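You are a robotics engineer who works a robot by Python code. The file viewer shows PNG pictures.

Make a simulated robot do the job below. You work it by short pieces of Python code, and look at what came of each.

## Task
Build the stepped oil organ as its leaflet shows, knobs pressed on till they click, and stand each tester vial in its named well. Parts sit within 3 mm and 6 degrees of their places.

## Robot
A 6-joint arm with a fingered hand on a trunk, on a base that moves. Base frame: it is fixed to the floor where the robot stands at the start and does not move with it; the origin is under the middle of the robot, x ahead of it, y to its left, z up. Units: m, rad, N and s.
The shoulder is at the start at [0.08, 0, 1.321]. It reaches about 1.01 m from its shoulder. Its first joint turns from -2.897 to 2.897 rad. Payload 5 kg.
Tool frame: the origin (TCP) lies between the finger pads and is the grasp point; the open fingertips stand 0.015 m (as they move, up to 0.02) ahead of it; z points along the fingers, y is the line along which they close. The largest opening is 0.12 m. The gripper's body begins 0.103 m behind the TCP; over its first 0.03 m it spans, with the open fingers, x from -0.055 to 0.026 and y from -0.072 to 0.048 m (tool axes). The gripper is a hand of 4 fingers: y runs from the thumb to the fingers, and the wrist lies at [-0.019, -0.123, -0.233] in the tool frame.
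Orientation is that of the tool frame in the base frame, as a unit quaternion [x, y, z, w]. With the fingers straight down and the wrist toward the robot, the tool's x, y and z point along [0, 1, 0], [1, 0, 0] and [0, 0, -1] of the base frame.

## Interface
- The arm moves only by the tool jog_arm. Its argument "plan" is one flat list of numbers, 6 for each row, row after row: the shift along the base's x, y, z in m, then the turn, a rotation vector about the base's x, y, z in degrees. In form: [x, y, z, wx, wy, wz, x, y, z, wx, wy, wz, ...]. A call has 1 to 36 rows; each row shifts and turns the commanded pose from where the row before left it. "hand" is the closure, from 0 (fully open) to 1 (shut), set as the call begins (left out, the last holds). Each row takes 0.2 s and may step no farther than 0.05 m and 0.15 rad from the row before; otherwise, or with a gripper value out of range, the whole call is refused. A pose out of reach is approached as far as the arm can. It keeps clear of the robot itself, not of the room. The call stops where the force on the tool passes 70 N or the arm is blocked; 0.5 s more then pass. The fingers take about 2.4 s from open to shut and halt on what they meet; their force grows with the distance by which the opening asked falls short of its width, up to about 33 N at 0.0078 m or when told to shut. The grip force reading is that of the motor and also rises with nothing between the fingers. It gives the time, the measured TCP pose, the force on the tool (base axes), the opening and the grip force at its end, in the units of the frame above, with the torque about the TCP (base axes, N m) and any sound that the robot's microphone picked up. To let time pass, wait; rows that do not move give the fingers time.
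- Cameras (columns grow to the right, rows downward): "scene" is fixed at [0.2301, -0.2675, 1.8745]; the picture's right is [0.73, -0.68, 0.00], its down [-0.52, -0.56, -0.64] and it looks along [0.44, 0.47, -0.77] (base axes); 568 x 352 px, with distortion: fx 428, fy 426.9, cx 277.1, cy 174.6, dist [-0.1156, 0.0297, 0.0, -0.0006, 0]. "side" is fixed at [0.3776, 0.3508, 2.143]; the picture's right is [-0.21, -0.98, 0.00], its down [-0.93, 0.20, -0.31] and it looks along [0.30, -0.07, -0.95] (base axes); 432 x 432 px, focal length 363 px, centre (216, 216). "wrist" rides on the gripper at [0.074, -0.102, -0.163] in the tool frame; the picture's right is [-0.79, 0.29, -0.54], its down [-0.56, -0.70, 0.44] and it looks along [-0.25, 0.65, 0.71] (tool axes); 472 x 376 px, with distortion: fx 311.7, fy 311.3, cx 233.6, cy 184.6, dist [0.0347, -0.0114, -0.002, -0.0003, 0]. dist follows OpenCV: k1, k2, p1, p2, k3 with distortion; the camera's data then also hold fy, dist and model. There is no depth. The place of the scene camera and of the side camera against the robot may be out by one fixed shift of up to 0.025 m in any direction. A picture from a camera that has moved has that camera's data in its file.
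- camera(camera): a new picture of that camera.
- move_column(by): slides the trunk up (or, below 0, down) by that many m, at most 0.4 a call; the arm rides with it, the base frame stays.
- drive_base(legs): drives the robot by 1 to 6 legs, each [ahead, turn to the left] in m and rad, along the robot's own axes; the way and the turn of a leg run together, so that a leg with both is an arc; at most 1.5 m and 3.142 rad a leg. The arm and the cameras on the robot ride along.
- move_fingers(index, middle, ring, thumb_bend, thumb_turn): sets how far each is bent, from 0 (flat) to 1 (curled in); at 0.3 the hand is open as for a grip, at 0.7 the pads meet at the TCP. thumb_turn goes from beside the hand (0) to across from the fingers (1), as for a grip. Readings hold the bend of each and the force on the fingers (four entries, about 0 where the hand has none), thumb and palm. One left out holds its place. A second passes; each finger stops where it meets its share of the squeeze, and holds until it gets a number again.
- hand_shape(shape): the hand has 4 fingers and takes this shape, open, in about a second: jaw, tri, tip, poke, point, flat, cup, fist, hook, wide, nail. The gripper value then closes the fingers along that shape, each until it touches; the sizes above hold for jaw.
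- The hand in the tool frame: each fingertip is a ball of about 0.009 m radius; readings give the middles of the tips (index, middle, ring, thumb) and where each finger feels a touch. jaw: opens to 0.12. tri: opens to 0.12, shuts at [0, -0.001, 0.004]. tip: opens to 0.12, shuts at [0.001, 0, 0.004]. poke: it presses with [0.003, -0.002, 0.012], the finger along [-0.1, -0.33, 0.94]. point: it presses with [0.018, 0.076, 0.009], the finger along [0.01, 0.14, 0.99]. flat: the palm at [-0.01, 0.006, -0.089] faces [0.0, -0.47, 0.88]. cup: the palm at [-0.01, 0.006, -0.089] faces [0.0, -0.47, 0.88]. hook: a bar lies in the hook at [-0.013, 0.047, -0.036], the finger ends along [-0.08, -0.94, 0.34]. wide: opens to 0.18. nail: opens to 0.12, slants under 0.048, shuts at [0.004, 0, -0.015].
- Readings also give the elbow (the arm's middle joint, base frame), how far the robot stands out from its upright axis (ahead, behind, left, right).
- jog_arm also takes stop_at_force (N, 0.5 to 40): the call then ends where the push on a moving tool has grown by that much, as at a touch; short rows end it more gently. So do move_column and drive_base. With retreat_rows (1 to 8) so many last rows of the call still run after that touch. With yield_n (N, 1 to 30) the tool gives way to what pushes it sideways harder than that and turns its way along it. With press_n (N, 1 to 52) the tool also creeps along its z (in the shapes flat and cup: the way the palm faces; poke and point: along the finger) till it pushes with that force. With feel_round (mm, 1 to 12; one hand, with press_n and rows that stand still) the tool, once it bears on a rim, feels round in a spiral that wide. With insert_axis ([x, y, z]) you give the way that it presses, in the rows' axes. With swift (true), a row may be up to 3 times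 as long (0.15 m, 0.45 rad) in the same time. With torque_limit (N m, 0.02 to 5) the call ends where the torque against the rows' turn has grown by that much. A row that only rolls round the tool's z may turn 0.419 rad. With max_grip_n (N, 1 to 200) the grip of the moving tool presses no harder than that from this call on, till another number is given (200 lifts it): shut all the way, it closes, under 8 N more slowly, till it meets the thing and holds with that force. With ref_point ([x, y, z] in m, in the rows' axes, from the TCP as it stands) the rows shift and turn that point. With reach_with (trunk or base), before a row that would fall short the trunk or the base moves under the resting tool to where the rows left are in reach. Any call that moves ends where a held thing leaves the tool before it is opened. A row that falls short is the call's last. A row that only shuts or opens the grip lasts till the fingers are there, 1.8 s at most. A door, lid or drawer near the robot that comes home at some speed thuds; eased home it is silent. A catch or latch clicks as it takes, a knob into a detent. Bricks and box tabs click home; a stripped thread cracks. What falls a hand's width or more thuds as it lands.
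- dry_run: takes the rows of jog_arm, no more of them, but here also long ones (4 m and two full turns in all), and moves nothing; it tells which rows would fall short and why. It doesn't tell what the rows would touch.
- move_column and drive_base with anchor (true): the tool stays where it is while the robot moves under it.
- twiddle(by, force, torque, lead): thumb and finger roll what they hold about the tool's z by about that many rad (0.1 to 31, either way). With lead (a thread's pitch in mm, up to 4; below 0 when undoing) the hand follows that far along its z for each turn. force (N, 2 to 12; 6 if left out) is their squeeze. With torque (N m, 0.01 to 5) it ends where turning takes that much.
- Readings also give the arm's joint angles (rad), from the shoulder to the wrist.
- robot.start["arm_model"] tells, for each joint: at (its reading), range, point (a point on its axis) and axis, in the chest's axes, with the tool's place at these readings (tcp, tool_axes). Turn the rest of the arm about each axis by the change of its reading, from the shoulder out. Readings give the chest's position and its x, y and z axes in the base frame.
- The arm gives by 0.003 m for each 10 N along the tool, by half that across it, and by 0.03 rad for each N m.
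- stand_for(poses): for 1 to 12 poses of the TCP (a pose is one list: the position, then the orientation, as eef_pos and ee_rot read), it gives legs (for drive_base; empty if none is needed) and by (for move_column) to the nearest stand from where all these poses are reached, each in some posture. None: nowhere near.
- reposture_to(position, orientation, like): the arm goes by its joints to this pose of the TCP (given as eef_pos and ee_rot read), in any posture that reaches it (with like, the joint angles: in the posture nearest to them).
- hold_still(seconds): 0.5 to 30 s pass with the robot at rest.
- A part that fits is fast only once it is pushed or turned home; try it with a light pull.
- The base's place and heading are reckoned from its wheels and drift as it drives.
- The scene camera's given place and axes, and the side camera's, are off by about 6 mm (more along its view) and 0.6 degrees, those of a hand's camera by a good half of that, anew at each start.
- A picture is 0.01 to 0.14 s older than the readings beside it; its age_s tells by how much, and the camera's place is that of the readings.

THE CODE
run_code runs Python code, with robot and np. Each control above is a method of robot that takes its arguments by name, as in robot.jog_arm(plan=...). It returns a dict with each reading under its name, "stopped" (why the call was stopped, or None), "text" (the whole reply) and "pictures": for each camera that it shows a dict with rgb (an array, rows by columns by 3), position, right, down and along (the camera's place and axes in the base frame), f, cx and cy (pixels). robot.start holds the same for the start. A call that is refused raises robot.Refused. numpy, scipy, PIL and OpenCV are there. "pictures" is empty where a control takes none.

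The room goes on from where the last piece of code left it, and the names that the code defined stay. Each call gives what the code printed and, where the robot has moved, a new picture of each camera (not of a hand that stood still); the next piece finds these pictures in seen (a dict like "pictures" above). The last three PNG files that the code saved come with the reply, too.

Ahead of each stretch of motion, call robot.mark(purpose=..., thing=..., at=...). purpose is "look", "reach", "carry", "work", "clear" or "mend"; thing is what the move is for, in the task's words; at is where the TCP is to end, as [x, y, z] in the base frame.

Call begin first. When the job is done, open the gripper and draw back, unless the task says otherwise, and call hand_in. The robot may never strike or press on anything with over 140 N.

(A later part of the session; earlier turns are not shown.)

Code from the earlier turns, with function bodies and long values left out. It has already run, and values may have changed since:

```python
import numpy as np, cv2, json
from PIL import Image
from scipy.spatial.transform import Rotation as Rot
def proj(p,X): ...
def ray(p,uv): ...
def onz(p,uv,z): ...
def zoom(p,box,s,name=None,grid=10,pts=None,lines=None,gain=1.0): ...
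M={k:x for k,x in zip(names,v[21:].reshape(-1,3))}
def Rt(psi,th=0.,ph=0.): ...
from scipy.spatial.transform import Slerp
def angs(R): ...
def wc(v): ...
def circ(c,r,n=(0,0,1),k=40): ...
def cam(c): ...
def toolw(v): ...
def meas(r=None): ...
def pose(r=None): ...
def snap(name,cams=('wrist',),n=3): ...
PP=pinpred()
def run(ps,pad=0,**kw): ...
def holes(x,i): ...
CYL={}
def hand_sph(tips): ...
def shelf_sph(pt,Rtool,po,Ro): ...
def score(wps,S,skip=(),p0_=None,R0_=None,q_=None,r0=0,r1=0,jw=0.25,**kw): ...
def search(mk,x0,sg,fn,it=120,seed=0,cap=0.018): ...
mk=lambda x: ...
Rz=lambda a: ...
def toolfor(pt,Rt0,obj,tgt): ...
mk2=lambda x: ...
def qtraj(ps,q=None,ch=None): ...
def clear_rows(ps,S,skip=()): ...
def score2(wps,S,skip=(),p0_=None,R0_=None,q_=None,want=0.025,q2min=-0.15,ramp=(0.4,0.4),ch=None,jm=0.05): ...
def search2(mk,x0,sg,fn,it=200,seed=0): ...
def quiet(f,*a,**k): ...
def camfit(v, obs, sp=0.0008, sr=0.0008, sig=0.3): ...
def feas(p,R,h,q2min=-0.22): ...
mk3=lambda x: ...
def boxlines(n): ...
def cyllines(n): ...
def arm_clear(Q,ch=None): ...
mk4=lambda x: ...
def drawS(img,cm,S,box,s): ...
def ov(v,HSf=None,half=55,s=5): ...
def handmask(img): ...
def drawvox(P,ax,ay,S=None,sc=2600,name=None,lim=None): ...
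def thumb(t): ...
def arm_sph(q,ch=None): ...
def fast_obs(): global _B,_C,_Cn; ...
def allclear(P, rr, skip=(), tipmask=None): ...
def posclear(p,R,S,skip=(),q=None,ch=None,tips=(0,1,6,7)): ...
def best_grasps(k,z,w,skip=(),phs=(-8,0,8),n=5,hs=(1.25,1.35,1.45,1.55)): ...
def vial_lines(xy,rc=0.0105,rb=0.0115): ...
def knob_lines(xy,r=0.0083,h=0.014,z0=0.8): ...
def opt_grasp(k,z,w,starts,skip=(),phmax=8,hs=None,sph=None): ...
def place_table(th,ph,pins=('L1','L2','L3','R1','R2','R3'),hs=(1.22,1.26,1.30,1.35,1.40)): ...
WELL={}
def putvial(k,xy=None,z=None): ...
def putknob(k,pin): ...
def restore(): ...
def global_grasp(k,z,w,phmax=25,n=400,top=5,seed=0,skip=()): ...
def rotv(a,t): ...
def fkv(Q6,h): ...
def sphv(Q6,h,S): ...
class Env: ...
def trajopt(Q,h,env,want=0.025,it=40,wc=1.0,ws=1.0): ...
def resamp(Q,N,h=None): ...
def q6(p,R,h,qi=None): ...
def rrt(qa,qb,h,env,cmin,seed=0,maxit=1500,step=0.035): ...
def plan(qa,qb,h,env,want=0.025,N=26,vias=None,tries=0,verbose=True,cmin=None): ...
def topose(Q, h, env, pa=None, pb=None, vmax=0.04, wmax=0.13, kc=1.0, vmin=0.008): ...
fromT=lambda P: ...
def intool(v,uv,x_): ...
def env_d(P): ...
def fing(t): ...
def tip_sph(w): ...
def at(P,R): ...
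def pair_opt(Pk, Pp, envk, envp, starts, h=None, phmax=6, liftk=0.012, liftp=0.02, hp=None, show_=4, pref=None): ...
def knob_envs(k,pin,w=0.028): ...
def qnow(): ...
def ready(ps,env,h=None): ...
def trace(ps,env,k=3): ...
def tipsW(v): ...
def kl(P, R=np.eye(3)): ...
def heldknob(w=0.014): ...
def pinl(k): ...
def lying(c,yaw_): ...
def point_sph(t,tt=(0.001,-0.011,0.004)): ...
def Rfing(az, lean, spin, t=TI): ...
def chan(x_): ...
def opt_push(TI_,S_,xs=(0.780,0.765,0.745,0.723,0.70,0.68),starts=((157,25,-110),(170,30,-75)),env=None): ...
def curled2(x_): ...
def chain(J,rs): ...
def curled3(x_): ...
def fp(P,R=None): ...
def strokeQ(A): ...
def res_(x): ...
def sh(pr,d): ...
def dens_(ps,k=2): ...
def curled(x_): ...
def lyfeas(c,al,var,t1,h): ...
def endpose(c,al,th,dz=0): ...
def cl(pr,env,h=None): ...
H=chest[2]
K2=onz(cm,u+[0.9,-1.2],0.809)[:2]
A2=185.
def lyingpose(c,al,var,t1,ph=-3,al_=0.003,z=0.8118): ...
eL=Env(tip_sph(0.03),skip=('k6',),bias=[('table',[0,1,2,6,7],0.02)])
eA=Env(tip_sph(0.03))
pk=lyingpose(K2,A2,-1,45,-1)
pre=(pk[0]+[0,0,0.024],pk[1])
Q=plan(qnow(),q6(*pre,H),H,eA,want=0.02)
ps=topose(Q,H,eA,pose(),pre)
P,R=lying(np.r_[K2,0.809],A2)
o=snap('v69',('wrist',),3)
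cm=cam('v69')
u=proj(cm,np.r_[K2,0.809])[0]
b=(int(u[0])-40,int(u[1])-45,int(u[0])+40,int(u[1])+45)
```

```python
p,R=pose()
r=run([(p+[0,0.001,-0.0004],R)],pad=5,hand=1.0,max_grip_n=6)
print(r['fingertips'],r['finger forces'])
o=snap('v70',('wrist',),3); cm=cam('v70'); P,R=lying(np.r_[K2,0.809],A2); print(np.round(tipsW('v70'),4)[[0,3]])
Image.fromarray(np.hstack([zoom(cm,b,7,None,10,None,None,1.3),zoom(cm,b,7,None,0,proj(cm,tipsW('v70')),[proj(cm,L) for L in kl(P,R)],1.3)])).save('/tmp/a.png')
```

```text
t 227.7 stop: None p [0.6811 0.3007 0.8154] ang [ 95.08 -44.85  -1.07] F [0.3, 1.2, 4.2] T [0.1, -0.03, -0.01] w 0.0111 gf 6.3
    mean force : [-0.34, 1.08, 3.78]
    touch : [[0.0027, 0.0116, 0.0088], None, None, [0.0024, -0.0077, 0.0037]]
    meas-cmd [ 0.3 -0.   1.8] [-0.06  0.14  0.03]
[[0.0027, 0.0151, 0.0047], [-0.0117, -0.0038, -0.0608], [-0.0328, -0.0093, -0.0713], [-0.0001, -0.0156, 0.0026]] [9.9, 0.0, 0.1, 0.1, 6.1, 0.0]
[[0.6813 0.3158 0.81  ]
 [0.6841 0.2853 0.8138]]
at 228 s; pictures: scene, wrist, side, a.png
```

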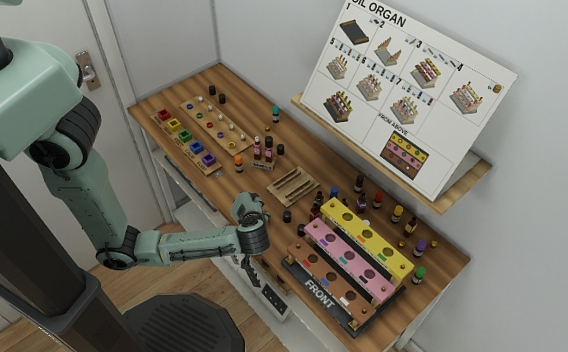

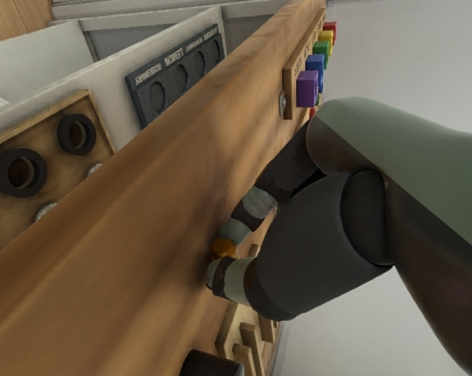

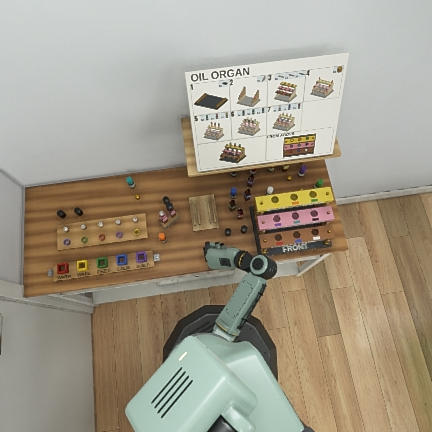

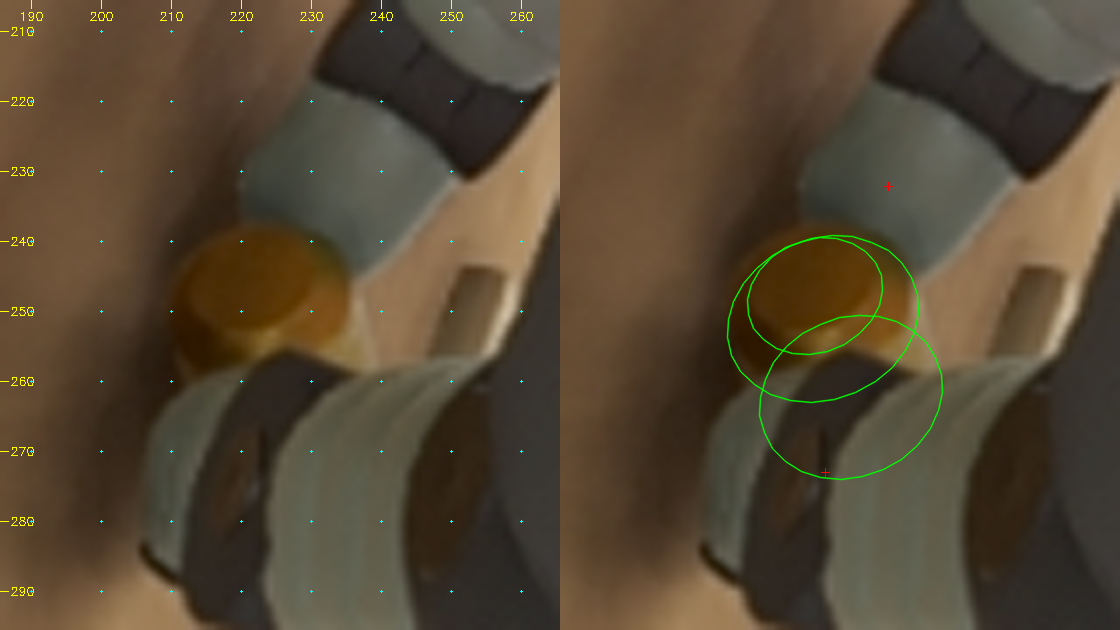

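```python
p,R=pose()
r=run([(p+[0,0,z_],R) for z_ in (0.002,0.006,0.012)],pad=2)
print(r['fingertips'],r['finger forces'])
o=snap('v71',('wrist',),4); cm=cam('v71')
Image.fromarray(zoom(cm,(200,220,260,275),14,None,5,proj(cm,tipsW('v71')),None,1.6)).save('/tmp/a.png')
```

```text
t 228.8 stop: None p [0.6813 0.3001 0.8257] ang [ 95.22 -44.69  -1.37] F [0.6, -0.3, 0.1] T [0.02, 0.0, 0.02] w 0.0097 gf 2.6
    mean force : [-0.35, 0.13, 0.03]
    touch : [[0.0016, 0.0089, 0.005], None, None, [0.0022, -0.0091, 0.0051]]
    meas-cmd [ 0.6 -0.6  0.2] [-0.29  0.29 -0.04]
[[0.0024, 0.0158, 0.0056], [-0.0111, -0.0043, -0.0637], [-0.0337, -0.0067, -0.0731], [0.0003, -0.0172, 0.0046]] [3.8, 0.0, 0.0, 0.1, 3.5, 0.0]
at 229 s; pictures: scene, wrist, side, a.png
```

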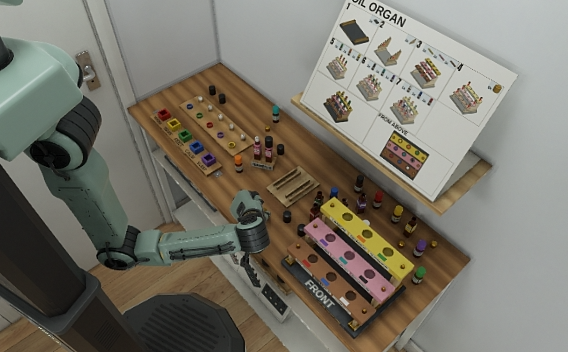

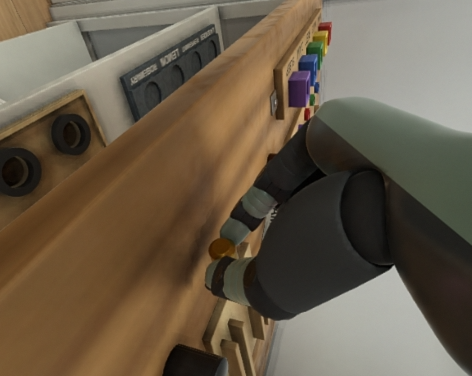

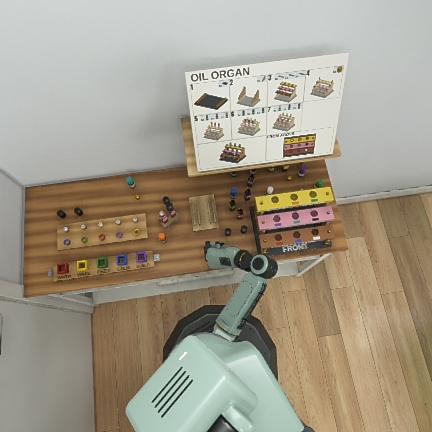

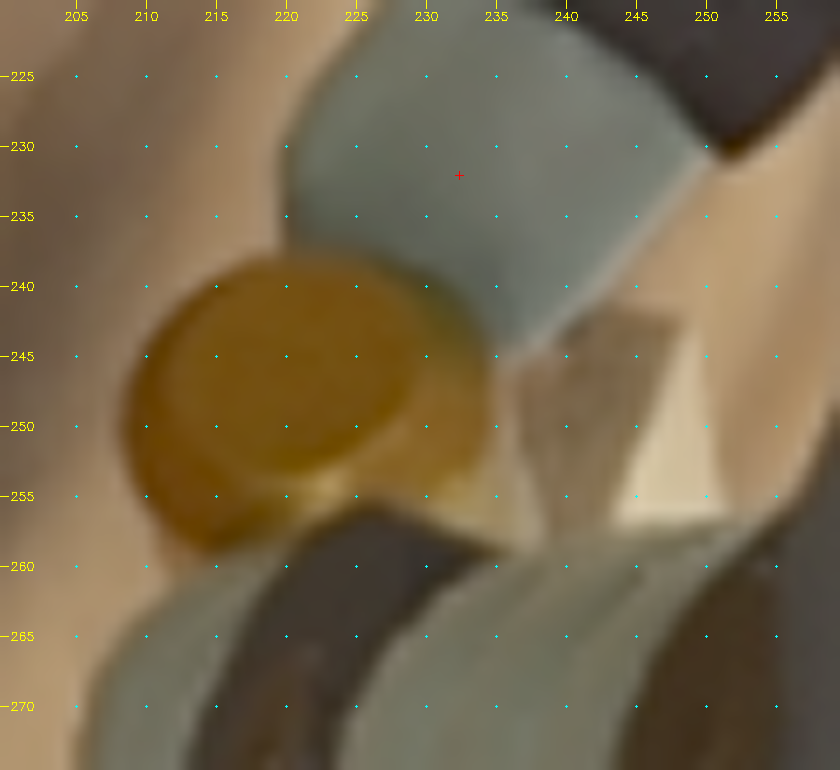

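```python
def toolray(v,uv):
    cm=cam(v); p,R=toolw(v); return (cm['position']-p)@R, ray(cm,uv)[0]@R
def knob_in_tool(v,uv,mid,nt):
    o_,d=toolray(v,uv); A=np.c_[d,-nt]; s=np.linalg.lstsq(A,mid-o_,rcond=None)[0]
    print('along',np.round(s[1]*1000,1),'miss',np.round((o_+d*s[0]-mid-nt*s[1])*1000,1)); return o_+d*s[0]
p,R=toolw('v71'); nt=R.T@np.array([np.cos(np.radians(A2)),np.sin(np.radians(A2)),0]); print(nt)
top=knob_in_tool('v71',[220.1,245.7],np.array([0.0019,-0.0001,0.005]),nt); print(top)
for y_ in (-0.001,0,0.001):
    o_,d=toolray('v71',[220.1,245.7]); print(y_,o_+d*(y_-o_[1])/d[1])
p0,R0=toolw('v70'); P,Rk=lying(np.r_[K2,0.809],A2); print('before lift',(P+Rk[:,2]*0.017-p0)@R0)
def frame(n):
    n=n/np.linalg.norm(n); a=np.cross(n,[0.3,0.5,0.81]); a/=np.linalg.norm(a); return np.c_[a,np.cross(n,a),n]
def heldlines(v,top,nt):
    p,R=toolw(v); n=R@nt; return [proj(cam(v),L) for L in kl(p+R@top-n*0.017,frame(n))]
Image.fromarray(zoom(cm,(200,220,260,275),14,None,5,None,heldlines('v71',top,nt),1.6)).save('/tmp/a.png')
```

```text
[ 0.711  -0.0129 -0.7031]
along 8.2 miss [ 1.4 -1.5  1.5]
[ 0.0092 -0.0017  0.0007]
-0.001 [ 0.0087 -0.001   0.0018]
0 [0.0081 0.     0.0034]
0.001 [0.0075 0.001  0.005 ]
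before lift [ 0.007  -0.0013  0.0021]
at 229 s; pictures: a.png
```

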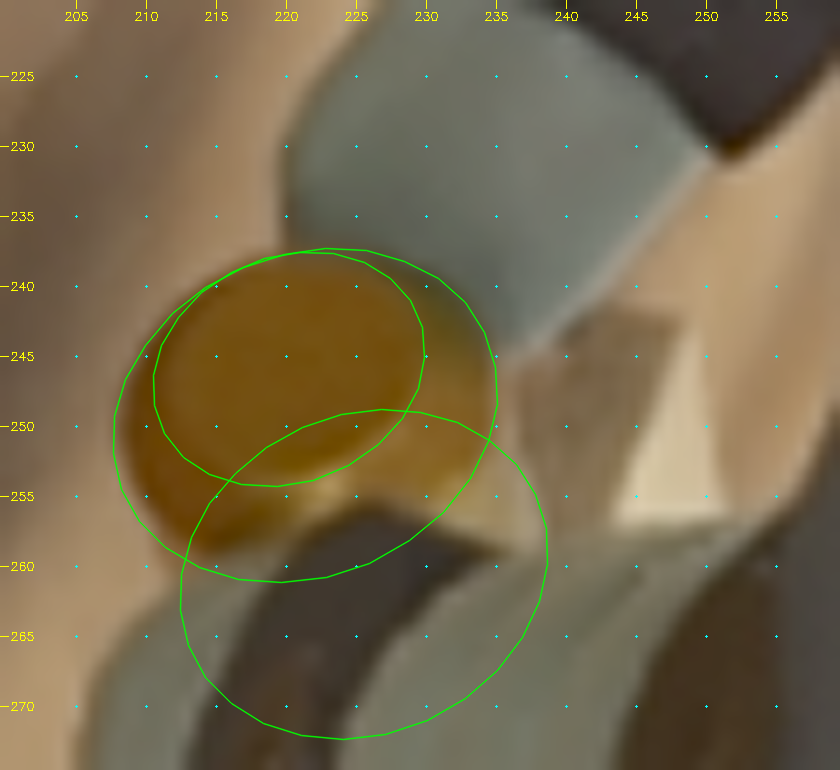

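```python
KT=np.array([0.0087,-0.001,0.0018]); KN=nt.copy()
def knobpose(pin,psi,hgt,top=None,n=None,dxy=(0,0)):
    top=KT if top is None else top; n=KN if n is None else n
    th=np.degrees(np.arcsin(np.clip(n[0],-1,1))); ph=np.degrees(np.arctan2(n[1],-n[2]))
    R=Rt(psi,th,ph); assert abs((R@n)[2]-1)<1e-4,(R@n)
    return PP[pin]+[dxy[0],dxy[1],hgt]-R@(top-0.017*n),R
def heldS(top,n,w=0.016): return np.r_[tip_sph(w),[np.r_[top-n*0.0085,0.012]]]
ek,ep=knob_envs('k6','L3',0.018)
for ps_ in (-120,-105,-95,-85):
    pp=knobpose('L3',ps_,-0.0105); print(ps_,angs(pp[1]),round(cl(pp,ep)),np.round(feas(*pp,H)[1],2),ep.rep(q6(*pp,H)[None],H,3))
eH=Env(heldS(KT,KN),skip=('k6',))
pre=knobpose('L3',-100,0.014)
v1=q6(np.array([0.69,0.285,0.85]),Rt(5,-5,0),H); v2=q6(np.array([0.70,0.26,0.885]),Rt(-70,20,0),H)
Q=plan(qnow(),q6(*pre,H),H,eH,want=0.022,vias=[[v1,v2]])
ps=topose(Q,H,eH,pose(),pre); ready(ps,eH); trace(ps,eH,2)
```

```text
-120 [-120.     45.31   -1.05] 15 [ 0.56  0.06  0.    2.14 -0.82 -1.61  1.84] [(14.9, 'yelsh', 0, 14), (22.5, 'pinL3', 0, 6), (29.8, 'sideL3', 0, 14)]
-105 [-105.     45.31   -1.05] 16 [ 0.69 -0.02  0.    2.24 -0.56 -1.41  1.59] [(16.0, 'yelsh', 0, 14), (22.4, 'pinL3', 0, 6), (29.5, 'sideL3', 0, 14)]
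-95 [-95.    45.31  -1.05] 16 [ 0.8  -0.05  0.    2.27 -0.34 -1.31  1.38] [(15.9, 'yelsh', 0, 14), (22.4, 'pinL3', 0, 6), (29.5, 'sideL3', 0, 14)]
-85 [-85.    45.31  -1.05] 14 [ 0.93 -0.05  0.    2.27 -0.09 -1.26  1.14] [(14.3, 'yelsh', 0, 12), (22.3, 'pinL3', 0, 6), (29.7, 'sideL3', 0, 14)]
   init 4 cost 0.2755 min 6.2
   [(6.2, 'table', 0, 40), (10.1, 'pinL3', 99, 40), (20.7, 'yelsh', 99, 40), (26.9, 'cap4', 7, 6), (37.6, 'sideL3', 99, 40)]
rows 30 ik 0.0000 dry True [(6.2, 'table', 0, 40), (10.2, 'pinL3', 119, 40), (20.8, 'yelsh', 119, 40), (27.1, 'cap4', 8, 6)]
   0 [0.682 0.299 0.829] [ 93.21 -44.61  -0.22] 10
   2 [0.69  0.293 0.845] [ 84.82 -42.52   3.35] 26
   4 [0.702 0.282 0.869] [ 70.27 -37.82   8.6 ] 30
   6 [0.713 0.269 0.891] [ 54.82 -31.7   12.92] 44
   8 [0.724 0.255 0.91 ] [ 40.34 -25.24  15.94] 60
   10 [0.732 0.242 0.927] [ 26.46 -18.59  18.11] 64
   12 [0.74  0.228 0.943] [ 13.   -11.77  19.67] 61
   14 [0.747 0.214 0.958] [-0.11 -4.7  20.74] 52
   16 [0.753 0.2   0.972] [-12.94   2.67  21.31] 50
   18 [0.757 0.186 0.986] [-25.58  10.38  21.28] 46
   20 [0.761 0.171 0.998] [-38.22  18.38  20.42] 42
   22 [0.763 0.157 1.007] [-51.25  26.49  18.37] 39
   24 [0.763 0.143 1.012] [-65.31  34.33  14.55] 36
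   26 [0.761 0.129 1.009] [-81.38  41.1    8.16] 28
   28 [0.758 0.119 0.997] [-96.29  44.77   0.86] 15
   29 [0.756 0.116 0.992] [-100.     45.31   -1.05] 10
at 229 s; pictures: scene, wrist, side
```

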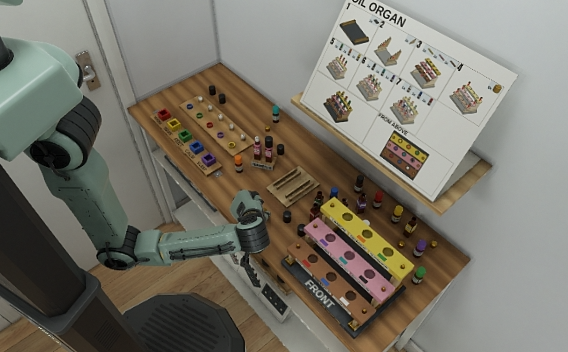

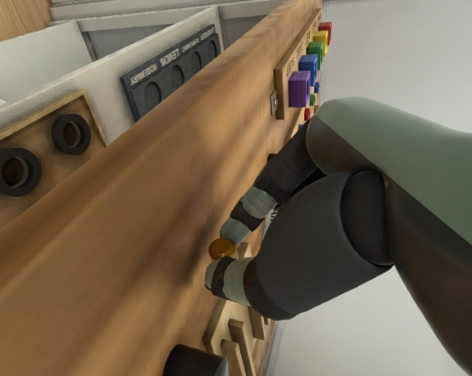

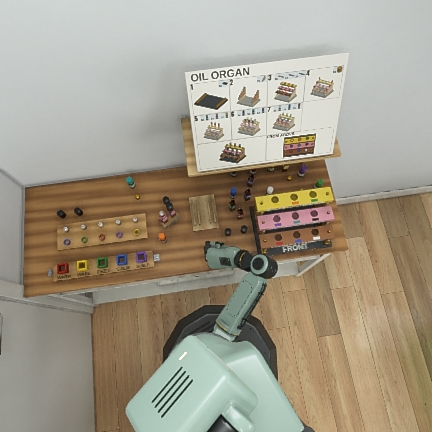

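```python
qa=qnow(); qm=q6(np.array([0.705,0.262,0.885]),Rt(-85,40,0),H)
Q=np.array([qa+(qm-qa)*t for t in np.linspace(0,1,12)]); pr,Rr,_,_=fkv(Q,H)
pa=pose()[0]; pb=np.array([0.705,0.262,0.885])
Q=np.array([q6(pa+(pb-pa)*t+[0,0,0.012*np.sin(np.pi*t**0.6)],Rr[i],H,Q[i]) for i,t in enumerate(np.linspace(0,1,12))])
ps=topose(Q,H,eH,pose(),None); ready(ps,eH); trace(ps,eH,2); print(np.round(Q[:,1],2))
```

```text
rows 30 ik 0.0000 dry False [(6.2, 'table', 0, 40), (30.6, 'cap4', 69, 0), (54.0, 'rack', 49, 0), (54.9, 'rails', 58, 0)]
would fall short: row 28, 29, 30 (row 28: the arm would meet the robot's body; short by 0.001 m and 0.087 rad; the last pose is in reach with the trunk moved by -0.1 m; with reach_with the robot looks for a place from which the rows are in reach)
fingertips at the last pose, as now bent (base frame): [[0.712, 0.246, 0.882], [0.656, 0.261, 0.927], [0.633, 0.262, 0.92], [0.707, 0.279, 0.882]]
   0 [0.681 0.3   0.828] [ 91.93 -42.2    0.21] 8
   2 [0.682 0.298 0.836] [ 81.62 -32.5    2.61] 17
   4 [0.684 0.296 0.844] [ 70.76 -22.58   2.68] 24
   6 [0.686 0.293 0.849] [ 59.6  -13.94   0.84] 28
   8 [0.687 0.29  0.853] [47.47 -7.11 -2.13] 33
   10 [0.689 0.288 0.857] [34.3  -2.29 -5.56] 38
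   12 [0.691 0.285 0.861] [20.28  0.59 -8.68] 40
   14 [0.692 0.282 0.865] [  5.74   2.02 -10.69] 35
   16 [0.694 0.28  0.868] [ -8.95   2.84 -11.09] 32
   18 [0.696 0.277 0.871] [-23.47   4.09  -9.78] 31
   20 [0.698 0.274 0.874] [-37.47   6.73  -7.14] 31
   22 [0.699 0.271 0.876] [-50.56  11.43  -3.93] 33
   24 [0.701 0.268 0.879] [-62.45  18.44  -1.01] 36
   26 [0.703 0.265 0.882] [-73.24  27.54   0.7 ] 39
   28 [0.705 0.262 0.884] [-82.52  37.12   0.47] 40
   29 [0.705 0.262 0.885] [-85.  40.  -0.] 41
[-0.13 -0.09 -0.04 -0.    0.02  0.02  0.   -0.04 -0.1  -0.18 -0.27 -0.35]
at 229 s; pictures: scene, wrist, side
```

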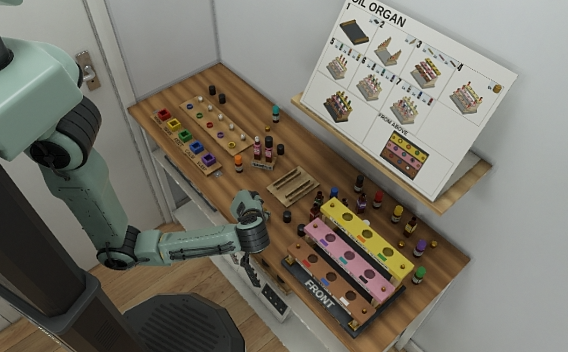

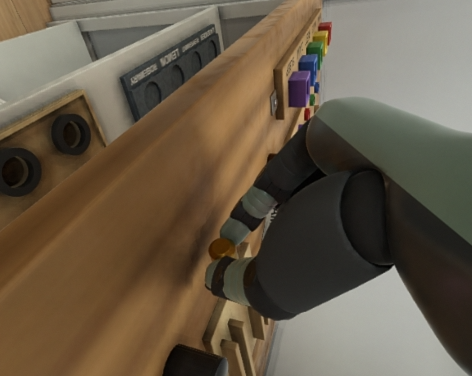

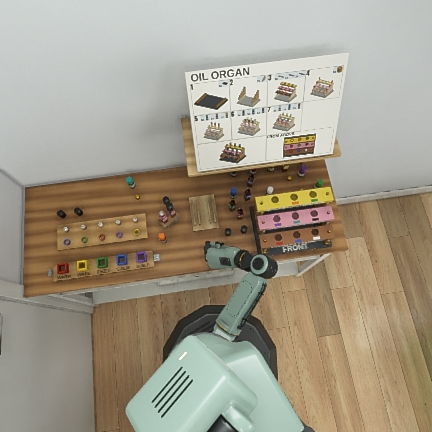

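```python
robot.mark(purpose='carry',thing='brass knob',at=[float(x) for x in knobpose('L3',-100,-0.0105)[0]])
ps=ps[:21]+[( (ps[20][0]+ps[21][0])/2, Slerp([0,1],Rot.from_matrix([ps[20][1],ps[21][1]]))(0.5).as_matrix())]
assert ready(ps,eH)
r=run(ps); print(r['fingertips'],r['finger forces'])
o=snap('v72',('wrist',),4); cm=cam('v72')
Image.fromarray(zoom(cm,(200,220,260,275),14,None,5,None,heldlines('v72',KT,KN),1.3)).save('/tmp/a.png')
```

```text
rows 22 ik 0.0000 dry True [(6.2, 'table', 0, 40), (30.5, 'cap4', 78, 0), (54.0, 'rack', 55, 0), (54.9, 'rails', 66, 0)]
t 233.7 stop: None p [0.6993 0.2715 0.8743] ang [-40.32   8.23  -6.47] F [0.1, -0.1, 0.3] T [0.01, 0.02, -0.01] w 0.0098 gf 3.9
    touch : [[0.0024, 0.0081, 0.0047], None, None, [0.002, -0.0083, 0.0049]]
    meas-cmd [ 1.3 -1.7 -0.1] [ 0.47 -0.2   0.52]
[[0.0024, 0.0158, 0.0056], [-0.0107, -0.003, -0.0653], [-0.0327, -0.0063, -0.0753], [0.0005, -0.0162, 0.0027]] [3.4, 0.1, 0.1, 0.0, 3.3, 0.0]
at 234 s; pictures: scene, wrist, side, a.png
```

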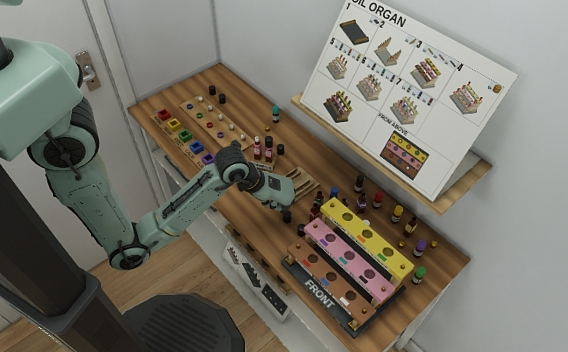

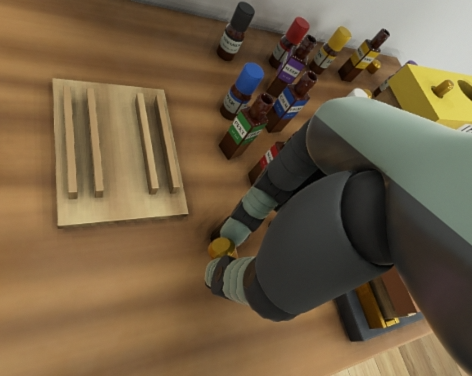

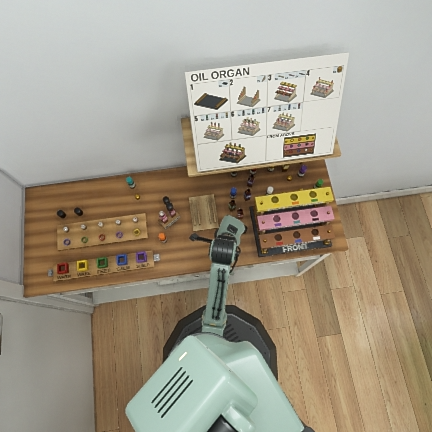

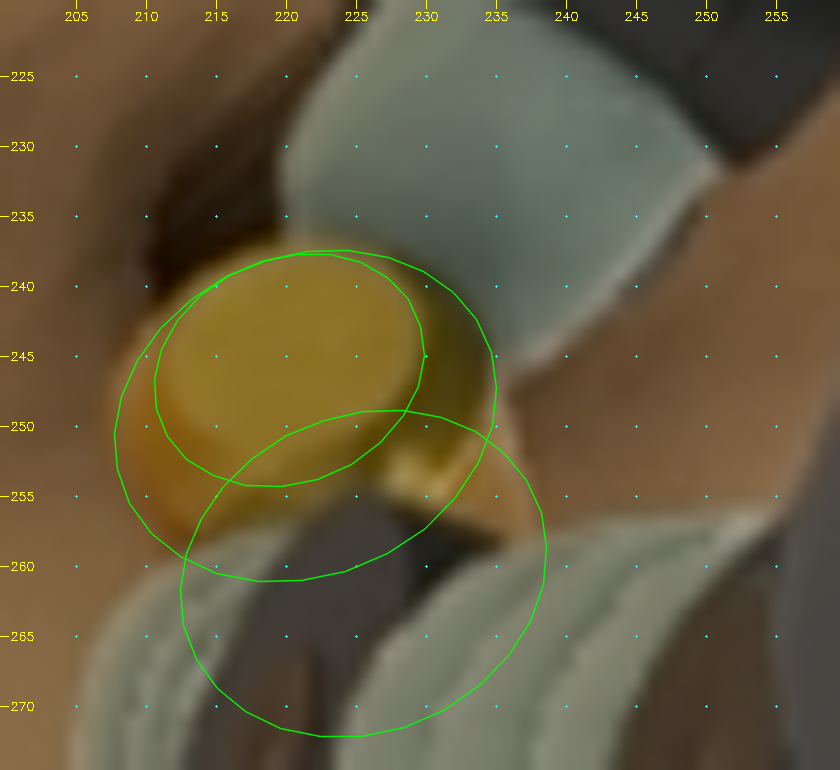

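```python
pre=knobpose('L3',-100,0.012)
Q=plan(qnow(),q6(*pre,H),H,eH,want=0.025)
ps=topose(Q,H,eH,pose(),pre); ok=ready(ps,eH); trace(ps,eH,2)
if ok:
    r=run(ps,pad=1); print(r['fingertips'],r['finger forces'])
    o=snap('v73',('wrist','scene','side'),4); cm=cam('v73')
    Image.fromarray(zoom(cm,(180,200,290,320),8,None,10,None,heldlines('v73',KT,KN)+[proj(cm,L) for L in pinl('L3')],1.3)).save('/tmp/a.png')
```

```text
init 2 cost 0.1914 min 8.1
   [(8.1, 'pinL3', 99, 40), (18.7, 'yelsh', 99, 40), (31.2, 'cap4', 0, 0), (35.6, 'sideL3', 99, 40), (41.6, 'pink', 26, 17)]
rows 14 ik 0.0000 dry True [(8.1, 'pinL3', 55, 40), (18.7, 'yelsh', 55, 40), (31.2, 'cap4', 0, 0), (35.6, 'sideL3', 55, 40)]
   0 [0.702 0.266 0.882] [-43.73   8.85  -4.98] 37
   2 [0.717 0.238 0.911] [-53.8   13.92  -0.57] 43
   4 [0.731 0.208 0.945] [-64.18  21.3    3.37] 27
   6 [0.743 0.177 0.979] [-73.79  30.09   5.98] 25
   8 [0.752 0.148 1.013] [-83.3   39.89   6.68] 37
   10 [0.757 0.122 1.012] [-95.59  46.17   1.96] 30
   12 [0.757 0.117 0.994] [-99.3   45.55  -0.55] 12
   13 [0.756 0.116 0.99 ] [-100.     45.31   -1.05] 8
t 236.9 stop: None p [0.7566 0.1153 0.9902] ang [-99.59  45.94  -0.79] F [0.3, 0.9, -0.2] T [0.02, 0.01, -0.03] w 0.0105 gf 2.5
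    touch : [[0.0027, 0.0084, 0.0046], None, None, [0.0025, -0.0089, 0.0053]]
    meas-cmd [ 0.3 -1.1  0.1] [-0.29 -0.58  0.23]
[[0.0021, 0.015, 0.0055], [-0.0113, -0.0036, -0.0644], [-0.0329, -0.0067, -0.073], [0.0003, -0.0159, 0.0038]] [3.9, 0.1, 0.1, 0.0, 3.8, 0.0]
at 237 s; pictures: scene, wrist, side, a.png
```

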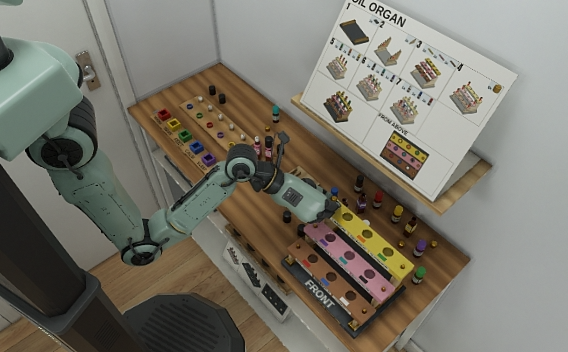

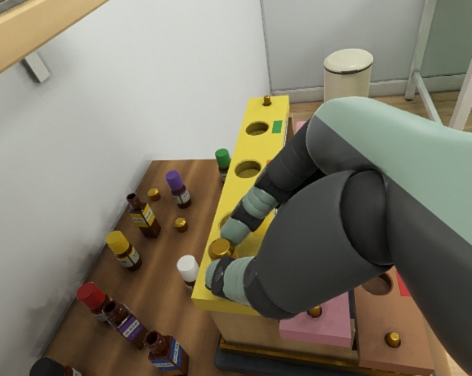

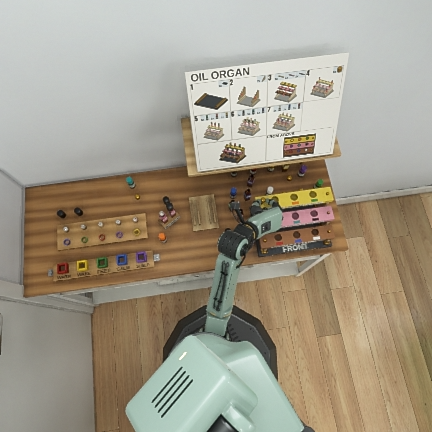

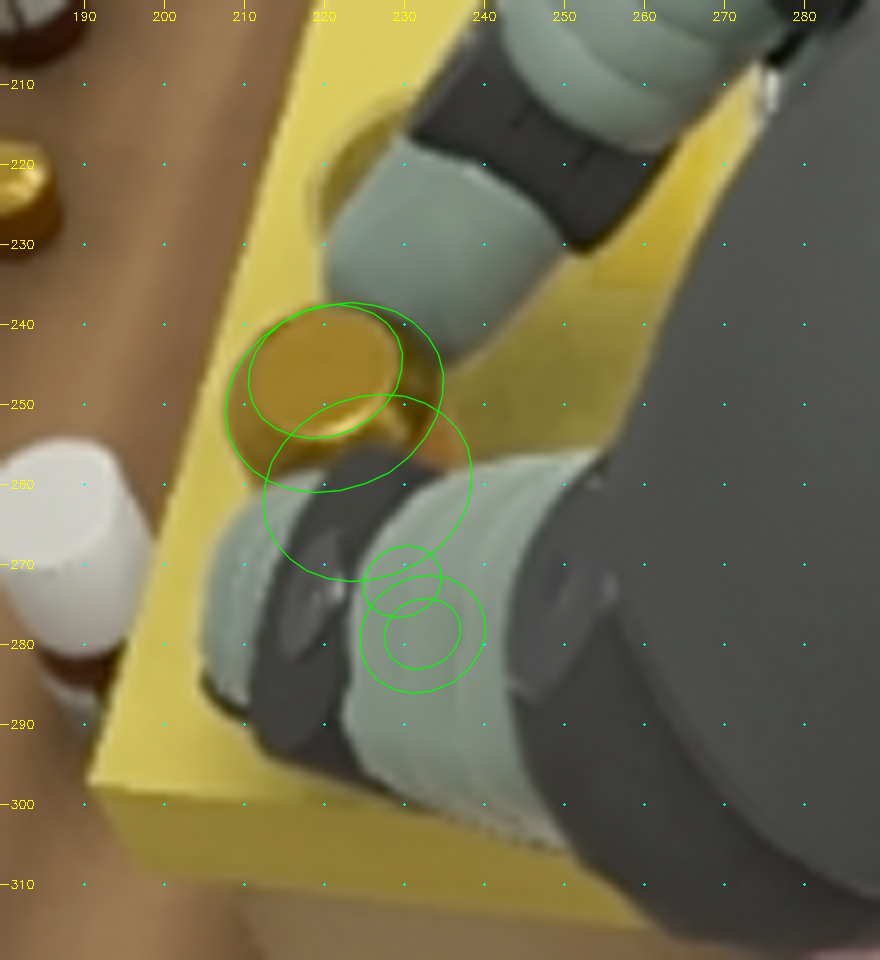

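```python
print({k:np.round(v,4).tolist() for k,v in M.items()})
L=[]
for k in PP: L+=pinl(k)
for k,w_ in WELL.items(): L.append(circ(np.array(w_),0.0135,np.array([0,0,1.]),28))
LL=[proj(cm,l) for l in L]
a=zoom(cm,(295,290,415,360),8,None,10,None,LL,1.2); b_=zoom(cm,(220,85,300,185),6,None,10,None,LL,1.2)
Image.fromarray(a).save('/tmp/a.png'); Image.fromarray(b_).save('/tmp/b.png')
```

```text
{'pinkL': [0.6553, 0.4422, 0.8166], 'pinkR': [0.6412, 0.2072, 0.8165], 'pinkw1': [0.6456, 0.3933, 0.8166], 'pinkw2': [0.6422, 0.3253, 0.8166], 'pinkw3': [0.6382, 0.2576, 0.8165], 'pinkBR': [0.6649, 0.1884, 0.8165], 'pinkFR': [0.6154, 0.1912, 0.8167], 'pinkBL': [0.6816, 0.4577, 0.8167], 'pinkFL': [0.63, 0.4619, 0.8165], 'yelL': [0.9818, 0.4865, 0.8164], 'yelR': [0.9628, 0.2515, 0.8169], 'yelw1': [0.9832, 0.4369, 0.8165], 'brL': [0.9912, 0.9014, 0.8166], 'brR': [0.9559, 0.6687, 0.8166], 'brw1': [0.9894, 0.8516, 0.8166], 'brw2': [0.9796, 0.7845, 0.8166], 'brw3': [0.9695, 0.718, 0.8166], 'k5': [0.9395, 0.5585, 0.8073], 'k6': [0.7452, 0.6203, 0.8073], 'k1': [0.8329, -0.0094, 0.8073], 'k2': [0.8959, -0.0506, 0.8073], 'k3': [0.8329, -0.0801, 0.8073], 'k4': [0.9632, -0.1162, 0.8074], 'tBL': [1.0735, 0.9946, 0.7987], 'tFL': [0.64, 1.0182, 0.7986], 'white': [0.8445, 0.0494, 0.8653], 'green': [0.8356, -0.1466, 0.8649], 'purple': [0.9051, -0.1003, 0.865], 'blue': [0.868, 0.1877, 0.8653], 'orange': [0.7462, 0.4834, 0.8651], 'teal': [0.9936, 0.5711, 0.8651], 'red': [0.9538, 0.086, 0.8651], 'yellow': [0.9518, 0.013, 0.8649], 'bBR': [0.7943, -0.1418, 0.8124], 'bFR': [0.594, -0.1316, 0.8124], 'bFL': [0.6105, 0.1467, 0.8124], 'sLB': [0.7968, 0.1166, 0.8342], 'sLF': [0.6144, 0.1247, 0.8341], 'sRB': [0.7847, -0.1211, 0.8342], 'sRF': [0.6015, -0.1118, 0.8341], 'pL1': [0.7673, 0.3477, 0.8739], 'pL2':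 [0.8254, 0.3442, 0.913], 'pL3': [0.8835, 0.3405, 0.9533], 'pR1': [0.7632, 0.2882, 0.8739], 'pR2': [0.8218, 0.2842, 0.9131], 'pR3': [0.88, 0.2815, 0.9534], 'lsFL': [0.8378, 0.3466, 1.1329], 'lsFR': [0.8126, -0.1293, 1.1329], 'lfBL': [0.8409, 0.3184, 1.1412], 'lfBR': [0.8176, -0.1017, 1.1399], 'sqY': [0.9411, -0.0413, 0.8825], 'sqB': [0.8494, 0.1356, 0.8824], 'sqG': [0.8183, 0.2026, 0.8821], 'sqP': [0.9039, 0.1094, 0.882], 'sqR': [0.777, 0.1804, 0.8827], 'tBR': [1.0044, -0.2198, 0.7986], 'black': [0.9599, 0.1641, 0.8651], 'bBL': [0.8088, 0.1351, 0.8124], 'cap2': [0.9224, 0.7888, 0.8285], 'cap1': [0.9251, 0.8542, 0.8285], 'brFR': [0.929, 0.6552, 0.8166], 'brBR': [0.9777, 0.6465, 0.8165], 'cap3': [0.7233, 0.1759, 0.8285], 'L3': [0.7638, 0.1161, 0.9661], 'L1': [0.6482, 0.123, 0.887], 'L2': [0.706, 0.1197, 0.9269], 'R1': [0.6348, -0.1131, 0.8869], 'R2': [0.6933, -0.1163, 0.9269], 'R3': [0.7512, -0.1191, 0.9666], 'sw': [0.8131, 0.4663, 0.9175], 'sb': [0.8357, 0.4332, 0.9236], 'cap5': [0.8975, 0.4489, 0.8295], 'st1': [0.7862, 0.4689, 0.823], 'st2': [0.8238, 0.4086, 0.8195], 'rk1': [0.8977, 0.3615, 0.8025], 'rk2': [0.8838, 0.2567, 0.8187], 'rk3': [0.749, 0.2675, 0.8114], 'rk4': [0.7582, 0.3693, 0.8059], 'tray': [0.8674, 0.5367, 0.807], 'tray2': [0.7651, 0.5416, 0.8128], 'soP': [0.6912, 0.5718, 0.839], 'soB': [0.6963, 0.6433, 0.8359], 'soR': [0.7078, 0.8557, 0.8364], 'sp1': [0.713, 0.532, 0.8087], 'sp2': [0.6526, 0.5351, 0.811], 'ins1': [0.8423, 0.5769, 0.827], 'ins2': [0.8456, 0.6422, 0.827], 'ringY': [0.7939, 0.5792, 0.8157], 'ringP': [0.7979, 0.6453, 0.8128], 'tray3': [0.7861, 0.8804, 0.8078]}
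at 237 s; pictures: a.png, b.png
```

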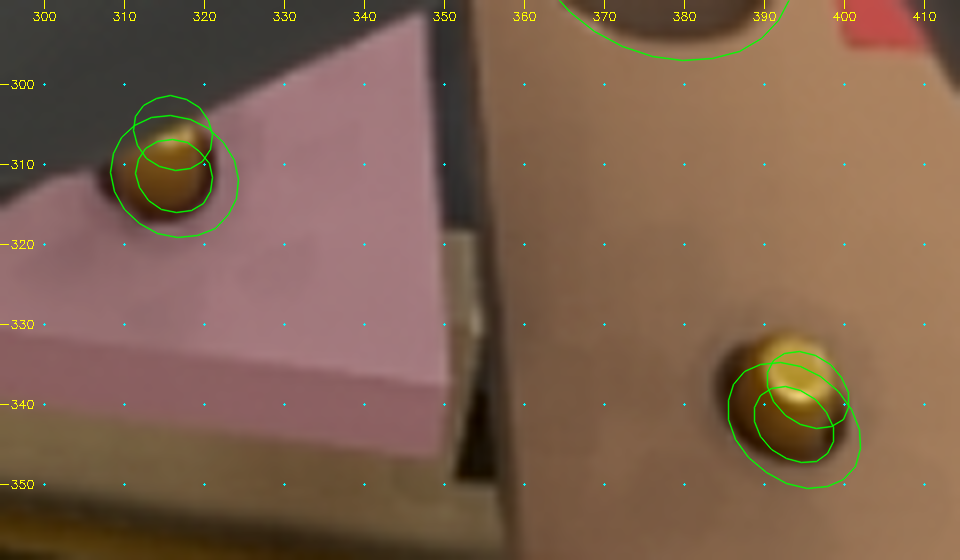

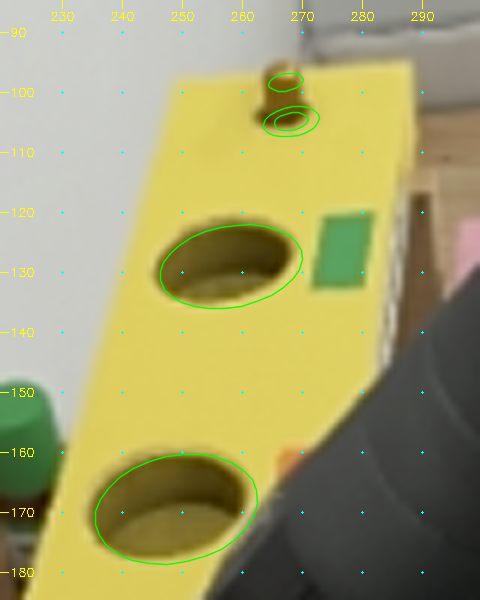

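```python
cm0=wc('v73')
dz=np.array([0,0,-0.0015]); db=np.array([0,0,-0.0105])
obs=[(PP['L1']+dz,(394.0,335.6)),(PP['L2']+db,(315.0,310.4)),(PP['R3']+dz,(266.7,97.0)),(np.array(WELL['green']),(256.8,128)),(np.array(WELL['orange']),(247.8,168.7))]
print([np.round(np.array(u_)-proj(cm0,X)[0],1) for X,u_ in obs]); print(WELL)
pts=[proj(cm0,M[k])[0] for k in ('white','yellow','red','purple','green','sqY','sqB','sqP')]+[proj(cm0,np.r_[M[k][:2],0.817])[0] for k in ('k2','k4')]
Image.fromarray(zoom(cm0,(70,140,240,350),5,None,10,pts,[proj(cm0,l) for l in boxlines('yelsh')],1.3)).save('/tmp/a.png')
camfit('v73',obs,sp=0.001,sr=0.002,sig=0.4)
def knob_now(v,top=None,n=None):
    top=KT if top is None else top; n=KN if n is None else n
    p,R=toolw(v); return p+R@(top-0.017*n),R@n
B,n=knob_now('v73'); print(np.round((B-PP['L3'])*1000,1),n)
```

```text
[array([-1.5, -2.6]), array([-1.3, -1.1]), array([-0.5, -1.2]), array([-1.1, -0.8]), array([-1. , -0.4])]
{'yellow': array([0.7671, 0.0661, 0.9558]), 'orange': array([ 0.7635, -0.0018,  0.9558]), 'green': array([ 0.7599, -0.0697,  0.9558]), 'purple': array([0.7093, 0.0692, 0.9164]), 'teal': array([0.7056, 0.0013, 0.9164]), 'black': array([ 0.7019, -0.0666,  0.9164]), 'red': array([0.6514, 0.0729, 0.8766]), 'blue': array([0.6475, 0.005 , 0.8766]), 'white': array([ 0.6437, -0.0629,  0.8766])}
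v73 off [-0.7  0.6  0.   2.   0.2 -1.1] res [-0.   0.8  0.1 -0.5 -0.4  0.4  0.2 -0.   0.1 -0.5]
[-0.4 -0.3 12. ] [-0.01    0.003   0.9999]
at 237 s; pictures: a.png
```

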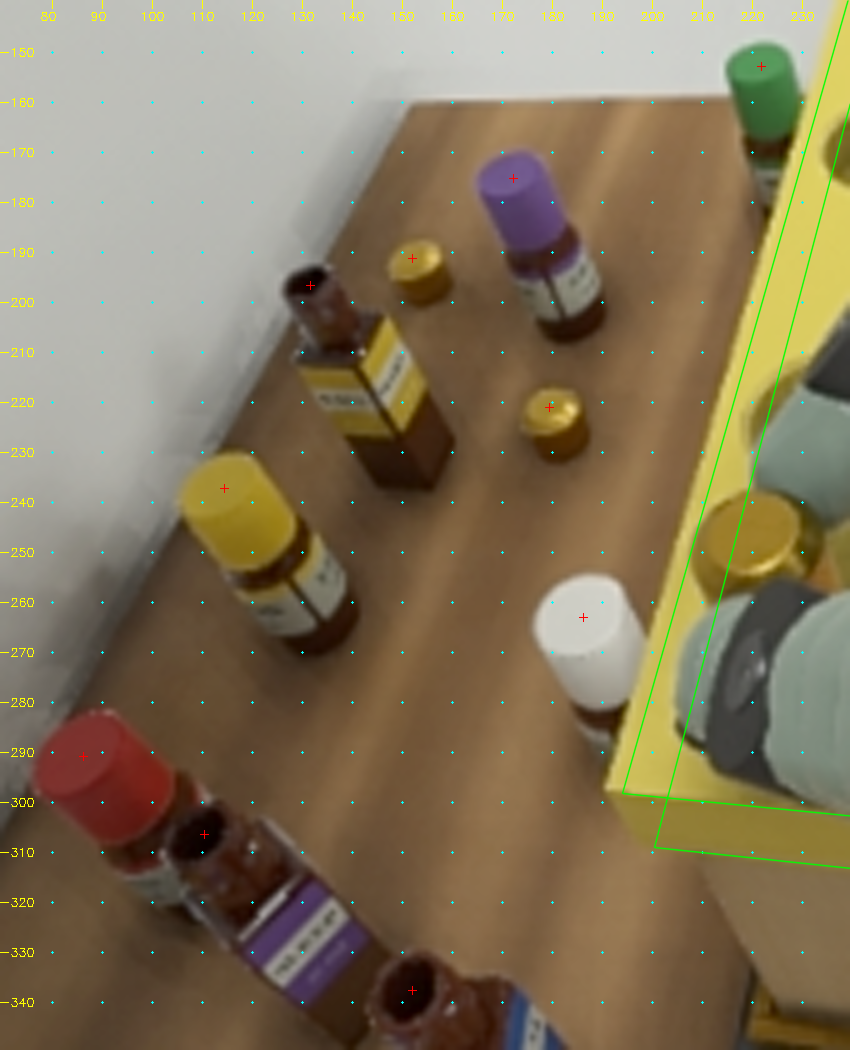

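```python
robot.mark(purpose='work',thing='brass knob',at=[float(x) for x in knobpose('L3',-100,-0.0105)[0]])
p,R=pose(); p=p+[0.0003,0.0002,0]; z0=meas()[0][2]-0.012
ps=[(p+[0,0,-d],R) for d in (0.004,0.008,0.011,0.013,0.015,0.017,0.019,0.021,0.0225)]
r=run(ps,stop_at_force=3); print(r['fingertips'],r['finger forces'],'hgt',meas()[0][2]-z0)
o=snap('v74',('wrist',),4); cm=cam('v74')
Image.fromarray(zoom(cm,(180,200,290,320),8,None,10,None,heldlines('v74',KT,KN)+[proj(cm,L) for L in pinl('L3')],1.3)).save('/tmp/a.png')
```

```text
t 239.3 stop: stopped in row 9: the force on the tool changed by as much as was asked; the commanded pose now lies on the row's line, as far along as the tool got p [0.7574 0.1165 0.9718] ang [-99.64  45.9   -0.82] F [0.5, 0.7, 1.4] T [-0.06, 0.01, 0.03] w 0.0107 gf 4.5
    touch : [[0.0011, 0.0102, 0.0064], None, None, [0.0022, -0.0097, 0.0055]]
    meas-cmd [0. 0. 0.] [0. 0. 0.]
[[0.0021, 0.015, 0.0055], [-0.0113, -0.0036, -0.0644], [-0.0335, -0.0061, -0.0743], [0.0003, -0.0159, 0.0038]] [5.5, 0.0, 0.0, 0.0, 4.8, 0.1] hgt -0.006491010975215761
at 239 s; pictures: scene, wrist, side, a.png
```

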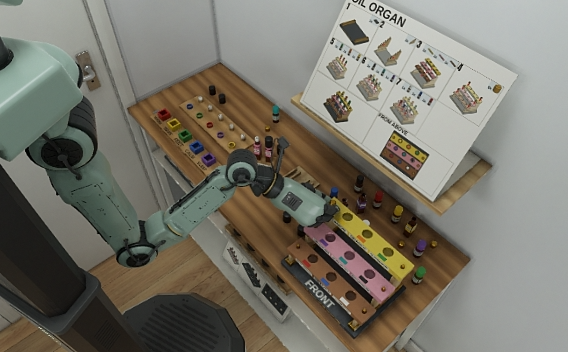

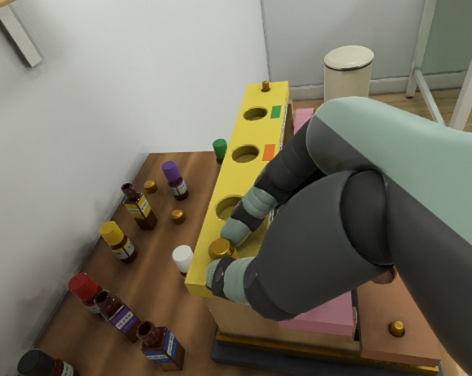

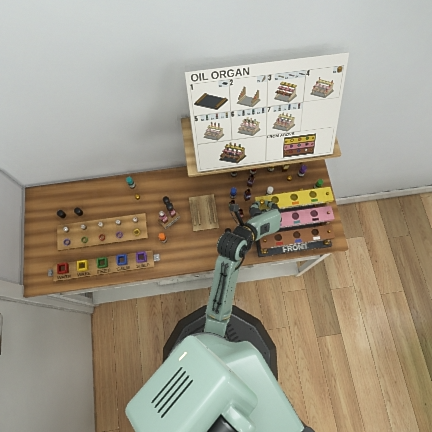

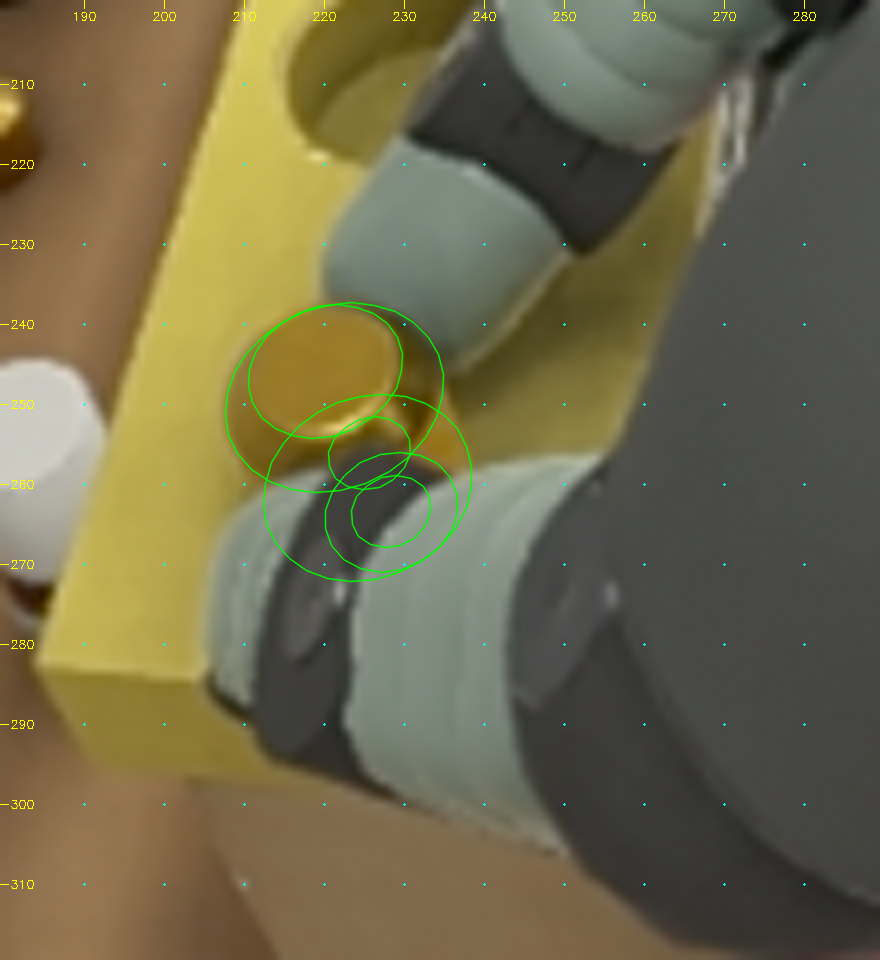

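```python
def autotrack(v0,v1,pts,half=7,srch=6):
    pass
L=[]
for k in PP: L+=pinl(k)
for k,w_ in WELL.items(): L.append(circ(np.array(w_),0.0135,np.array([0,0,1.]),28))
cm=wc('v74'); LL=[proj(cm,l) for l in L]
a=zoom(cm,(365,290,425,350),8,None,10,None,LL,1.2); b_=zoom(cm,(210,75,290,225),6,None,10,None,LL,1.2)
Image.fromarray(a).save('/tmp/a.png'); Image.fromarray(b_).save('/tmp/b.png')
print(r['text'])
```

```text
time_s: 239.3
eef_pos: [0.7579, 0.1164, 0.9718]
ee_rot: [0.918, -0.075, 0.388, 0.026]
ft_force: [0.5, 0.7, 1.4]
wrist_torque: [-0.06, 0.01, 0.03]
gripper_width: 0.0107
gripper_force: 4.5
shape: tip
bend: [0.65, 0.98, 1.0, 0.66, 1.0]
finger forces: [5.5, 0.0, 0.0, 0.0, 4.8, 0.1]
fingertips: [[0.0021, 0.015, 0.0055], [-0.0113, -0.0036, -0.0644], [-0.0335, -0.0061, -0.0743], [0.0003, -0.0159, 0.0038]]
touch: [[0.0011, 0.0102, 0.0064], -, -, [0.0022, -0.0097, 0.0055]]
joint angles: [0.749, -0.031, 0.0, 2.262, -0.456, -1.354, 1.484]
elbow: [0.3318, 0.3872, 0.9438]
joints allow a turn about the tool's z of: [0.873, -3.316]
trunk travel left (down, up): [-0.631, 0.209]
robot x, y, heading: [0.2326, 0.3711, 0.329]
stands out: [0.443, 0.296, 0.338, 0.445]
chest position: [0.2319, 0.3671, 1.3516]
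chest axes: [[0.946, 0.3243, 0.0001], [-0.3243, 0.946, -0.0001], [-0.0001, 0.0, 1.0]]
stopped in row 9: the force on the tool changed by as much as was asked; the commanded pose now lies on the row's line, as far along as the tool got
at 239 s; pictures: a.png, b.png
```

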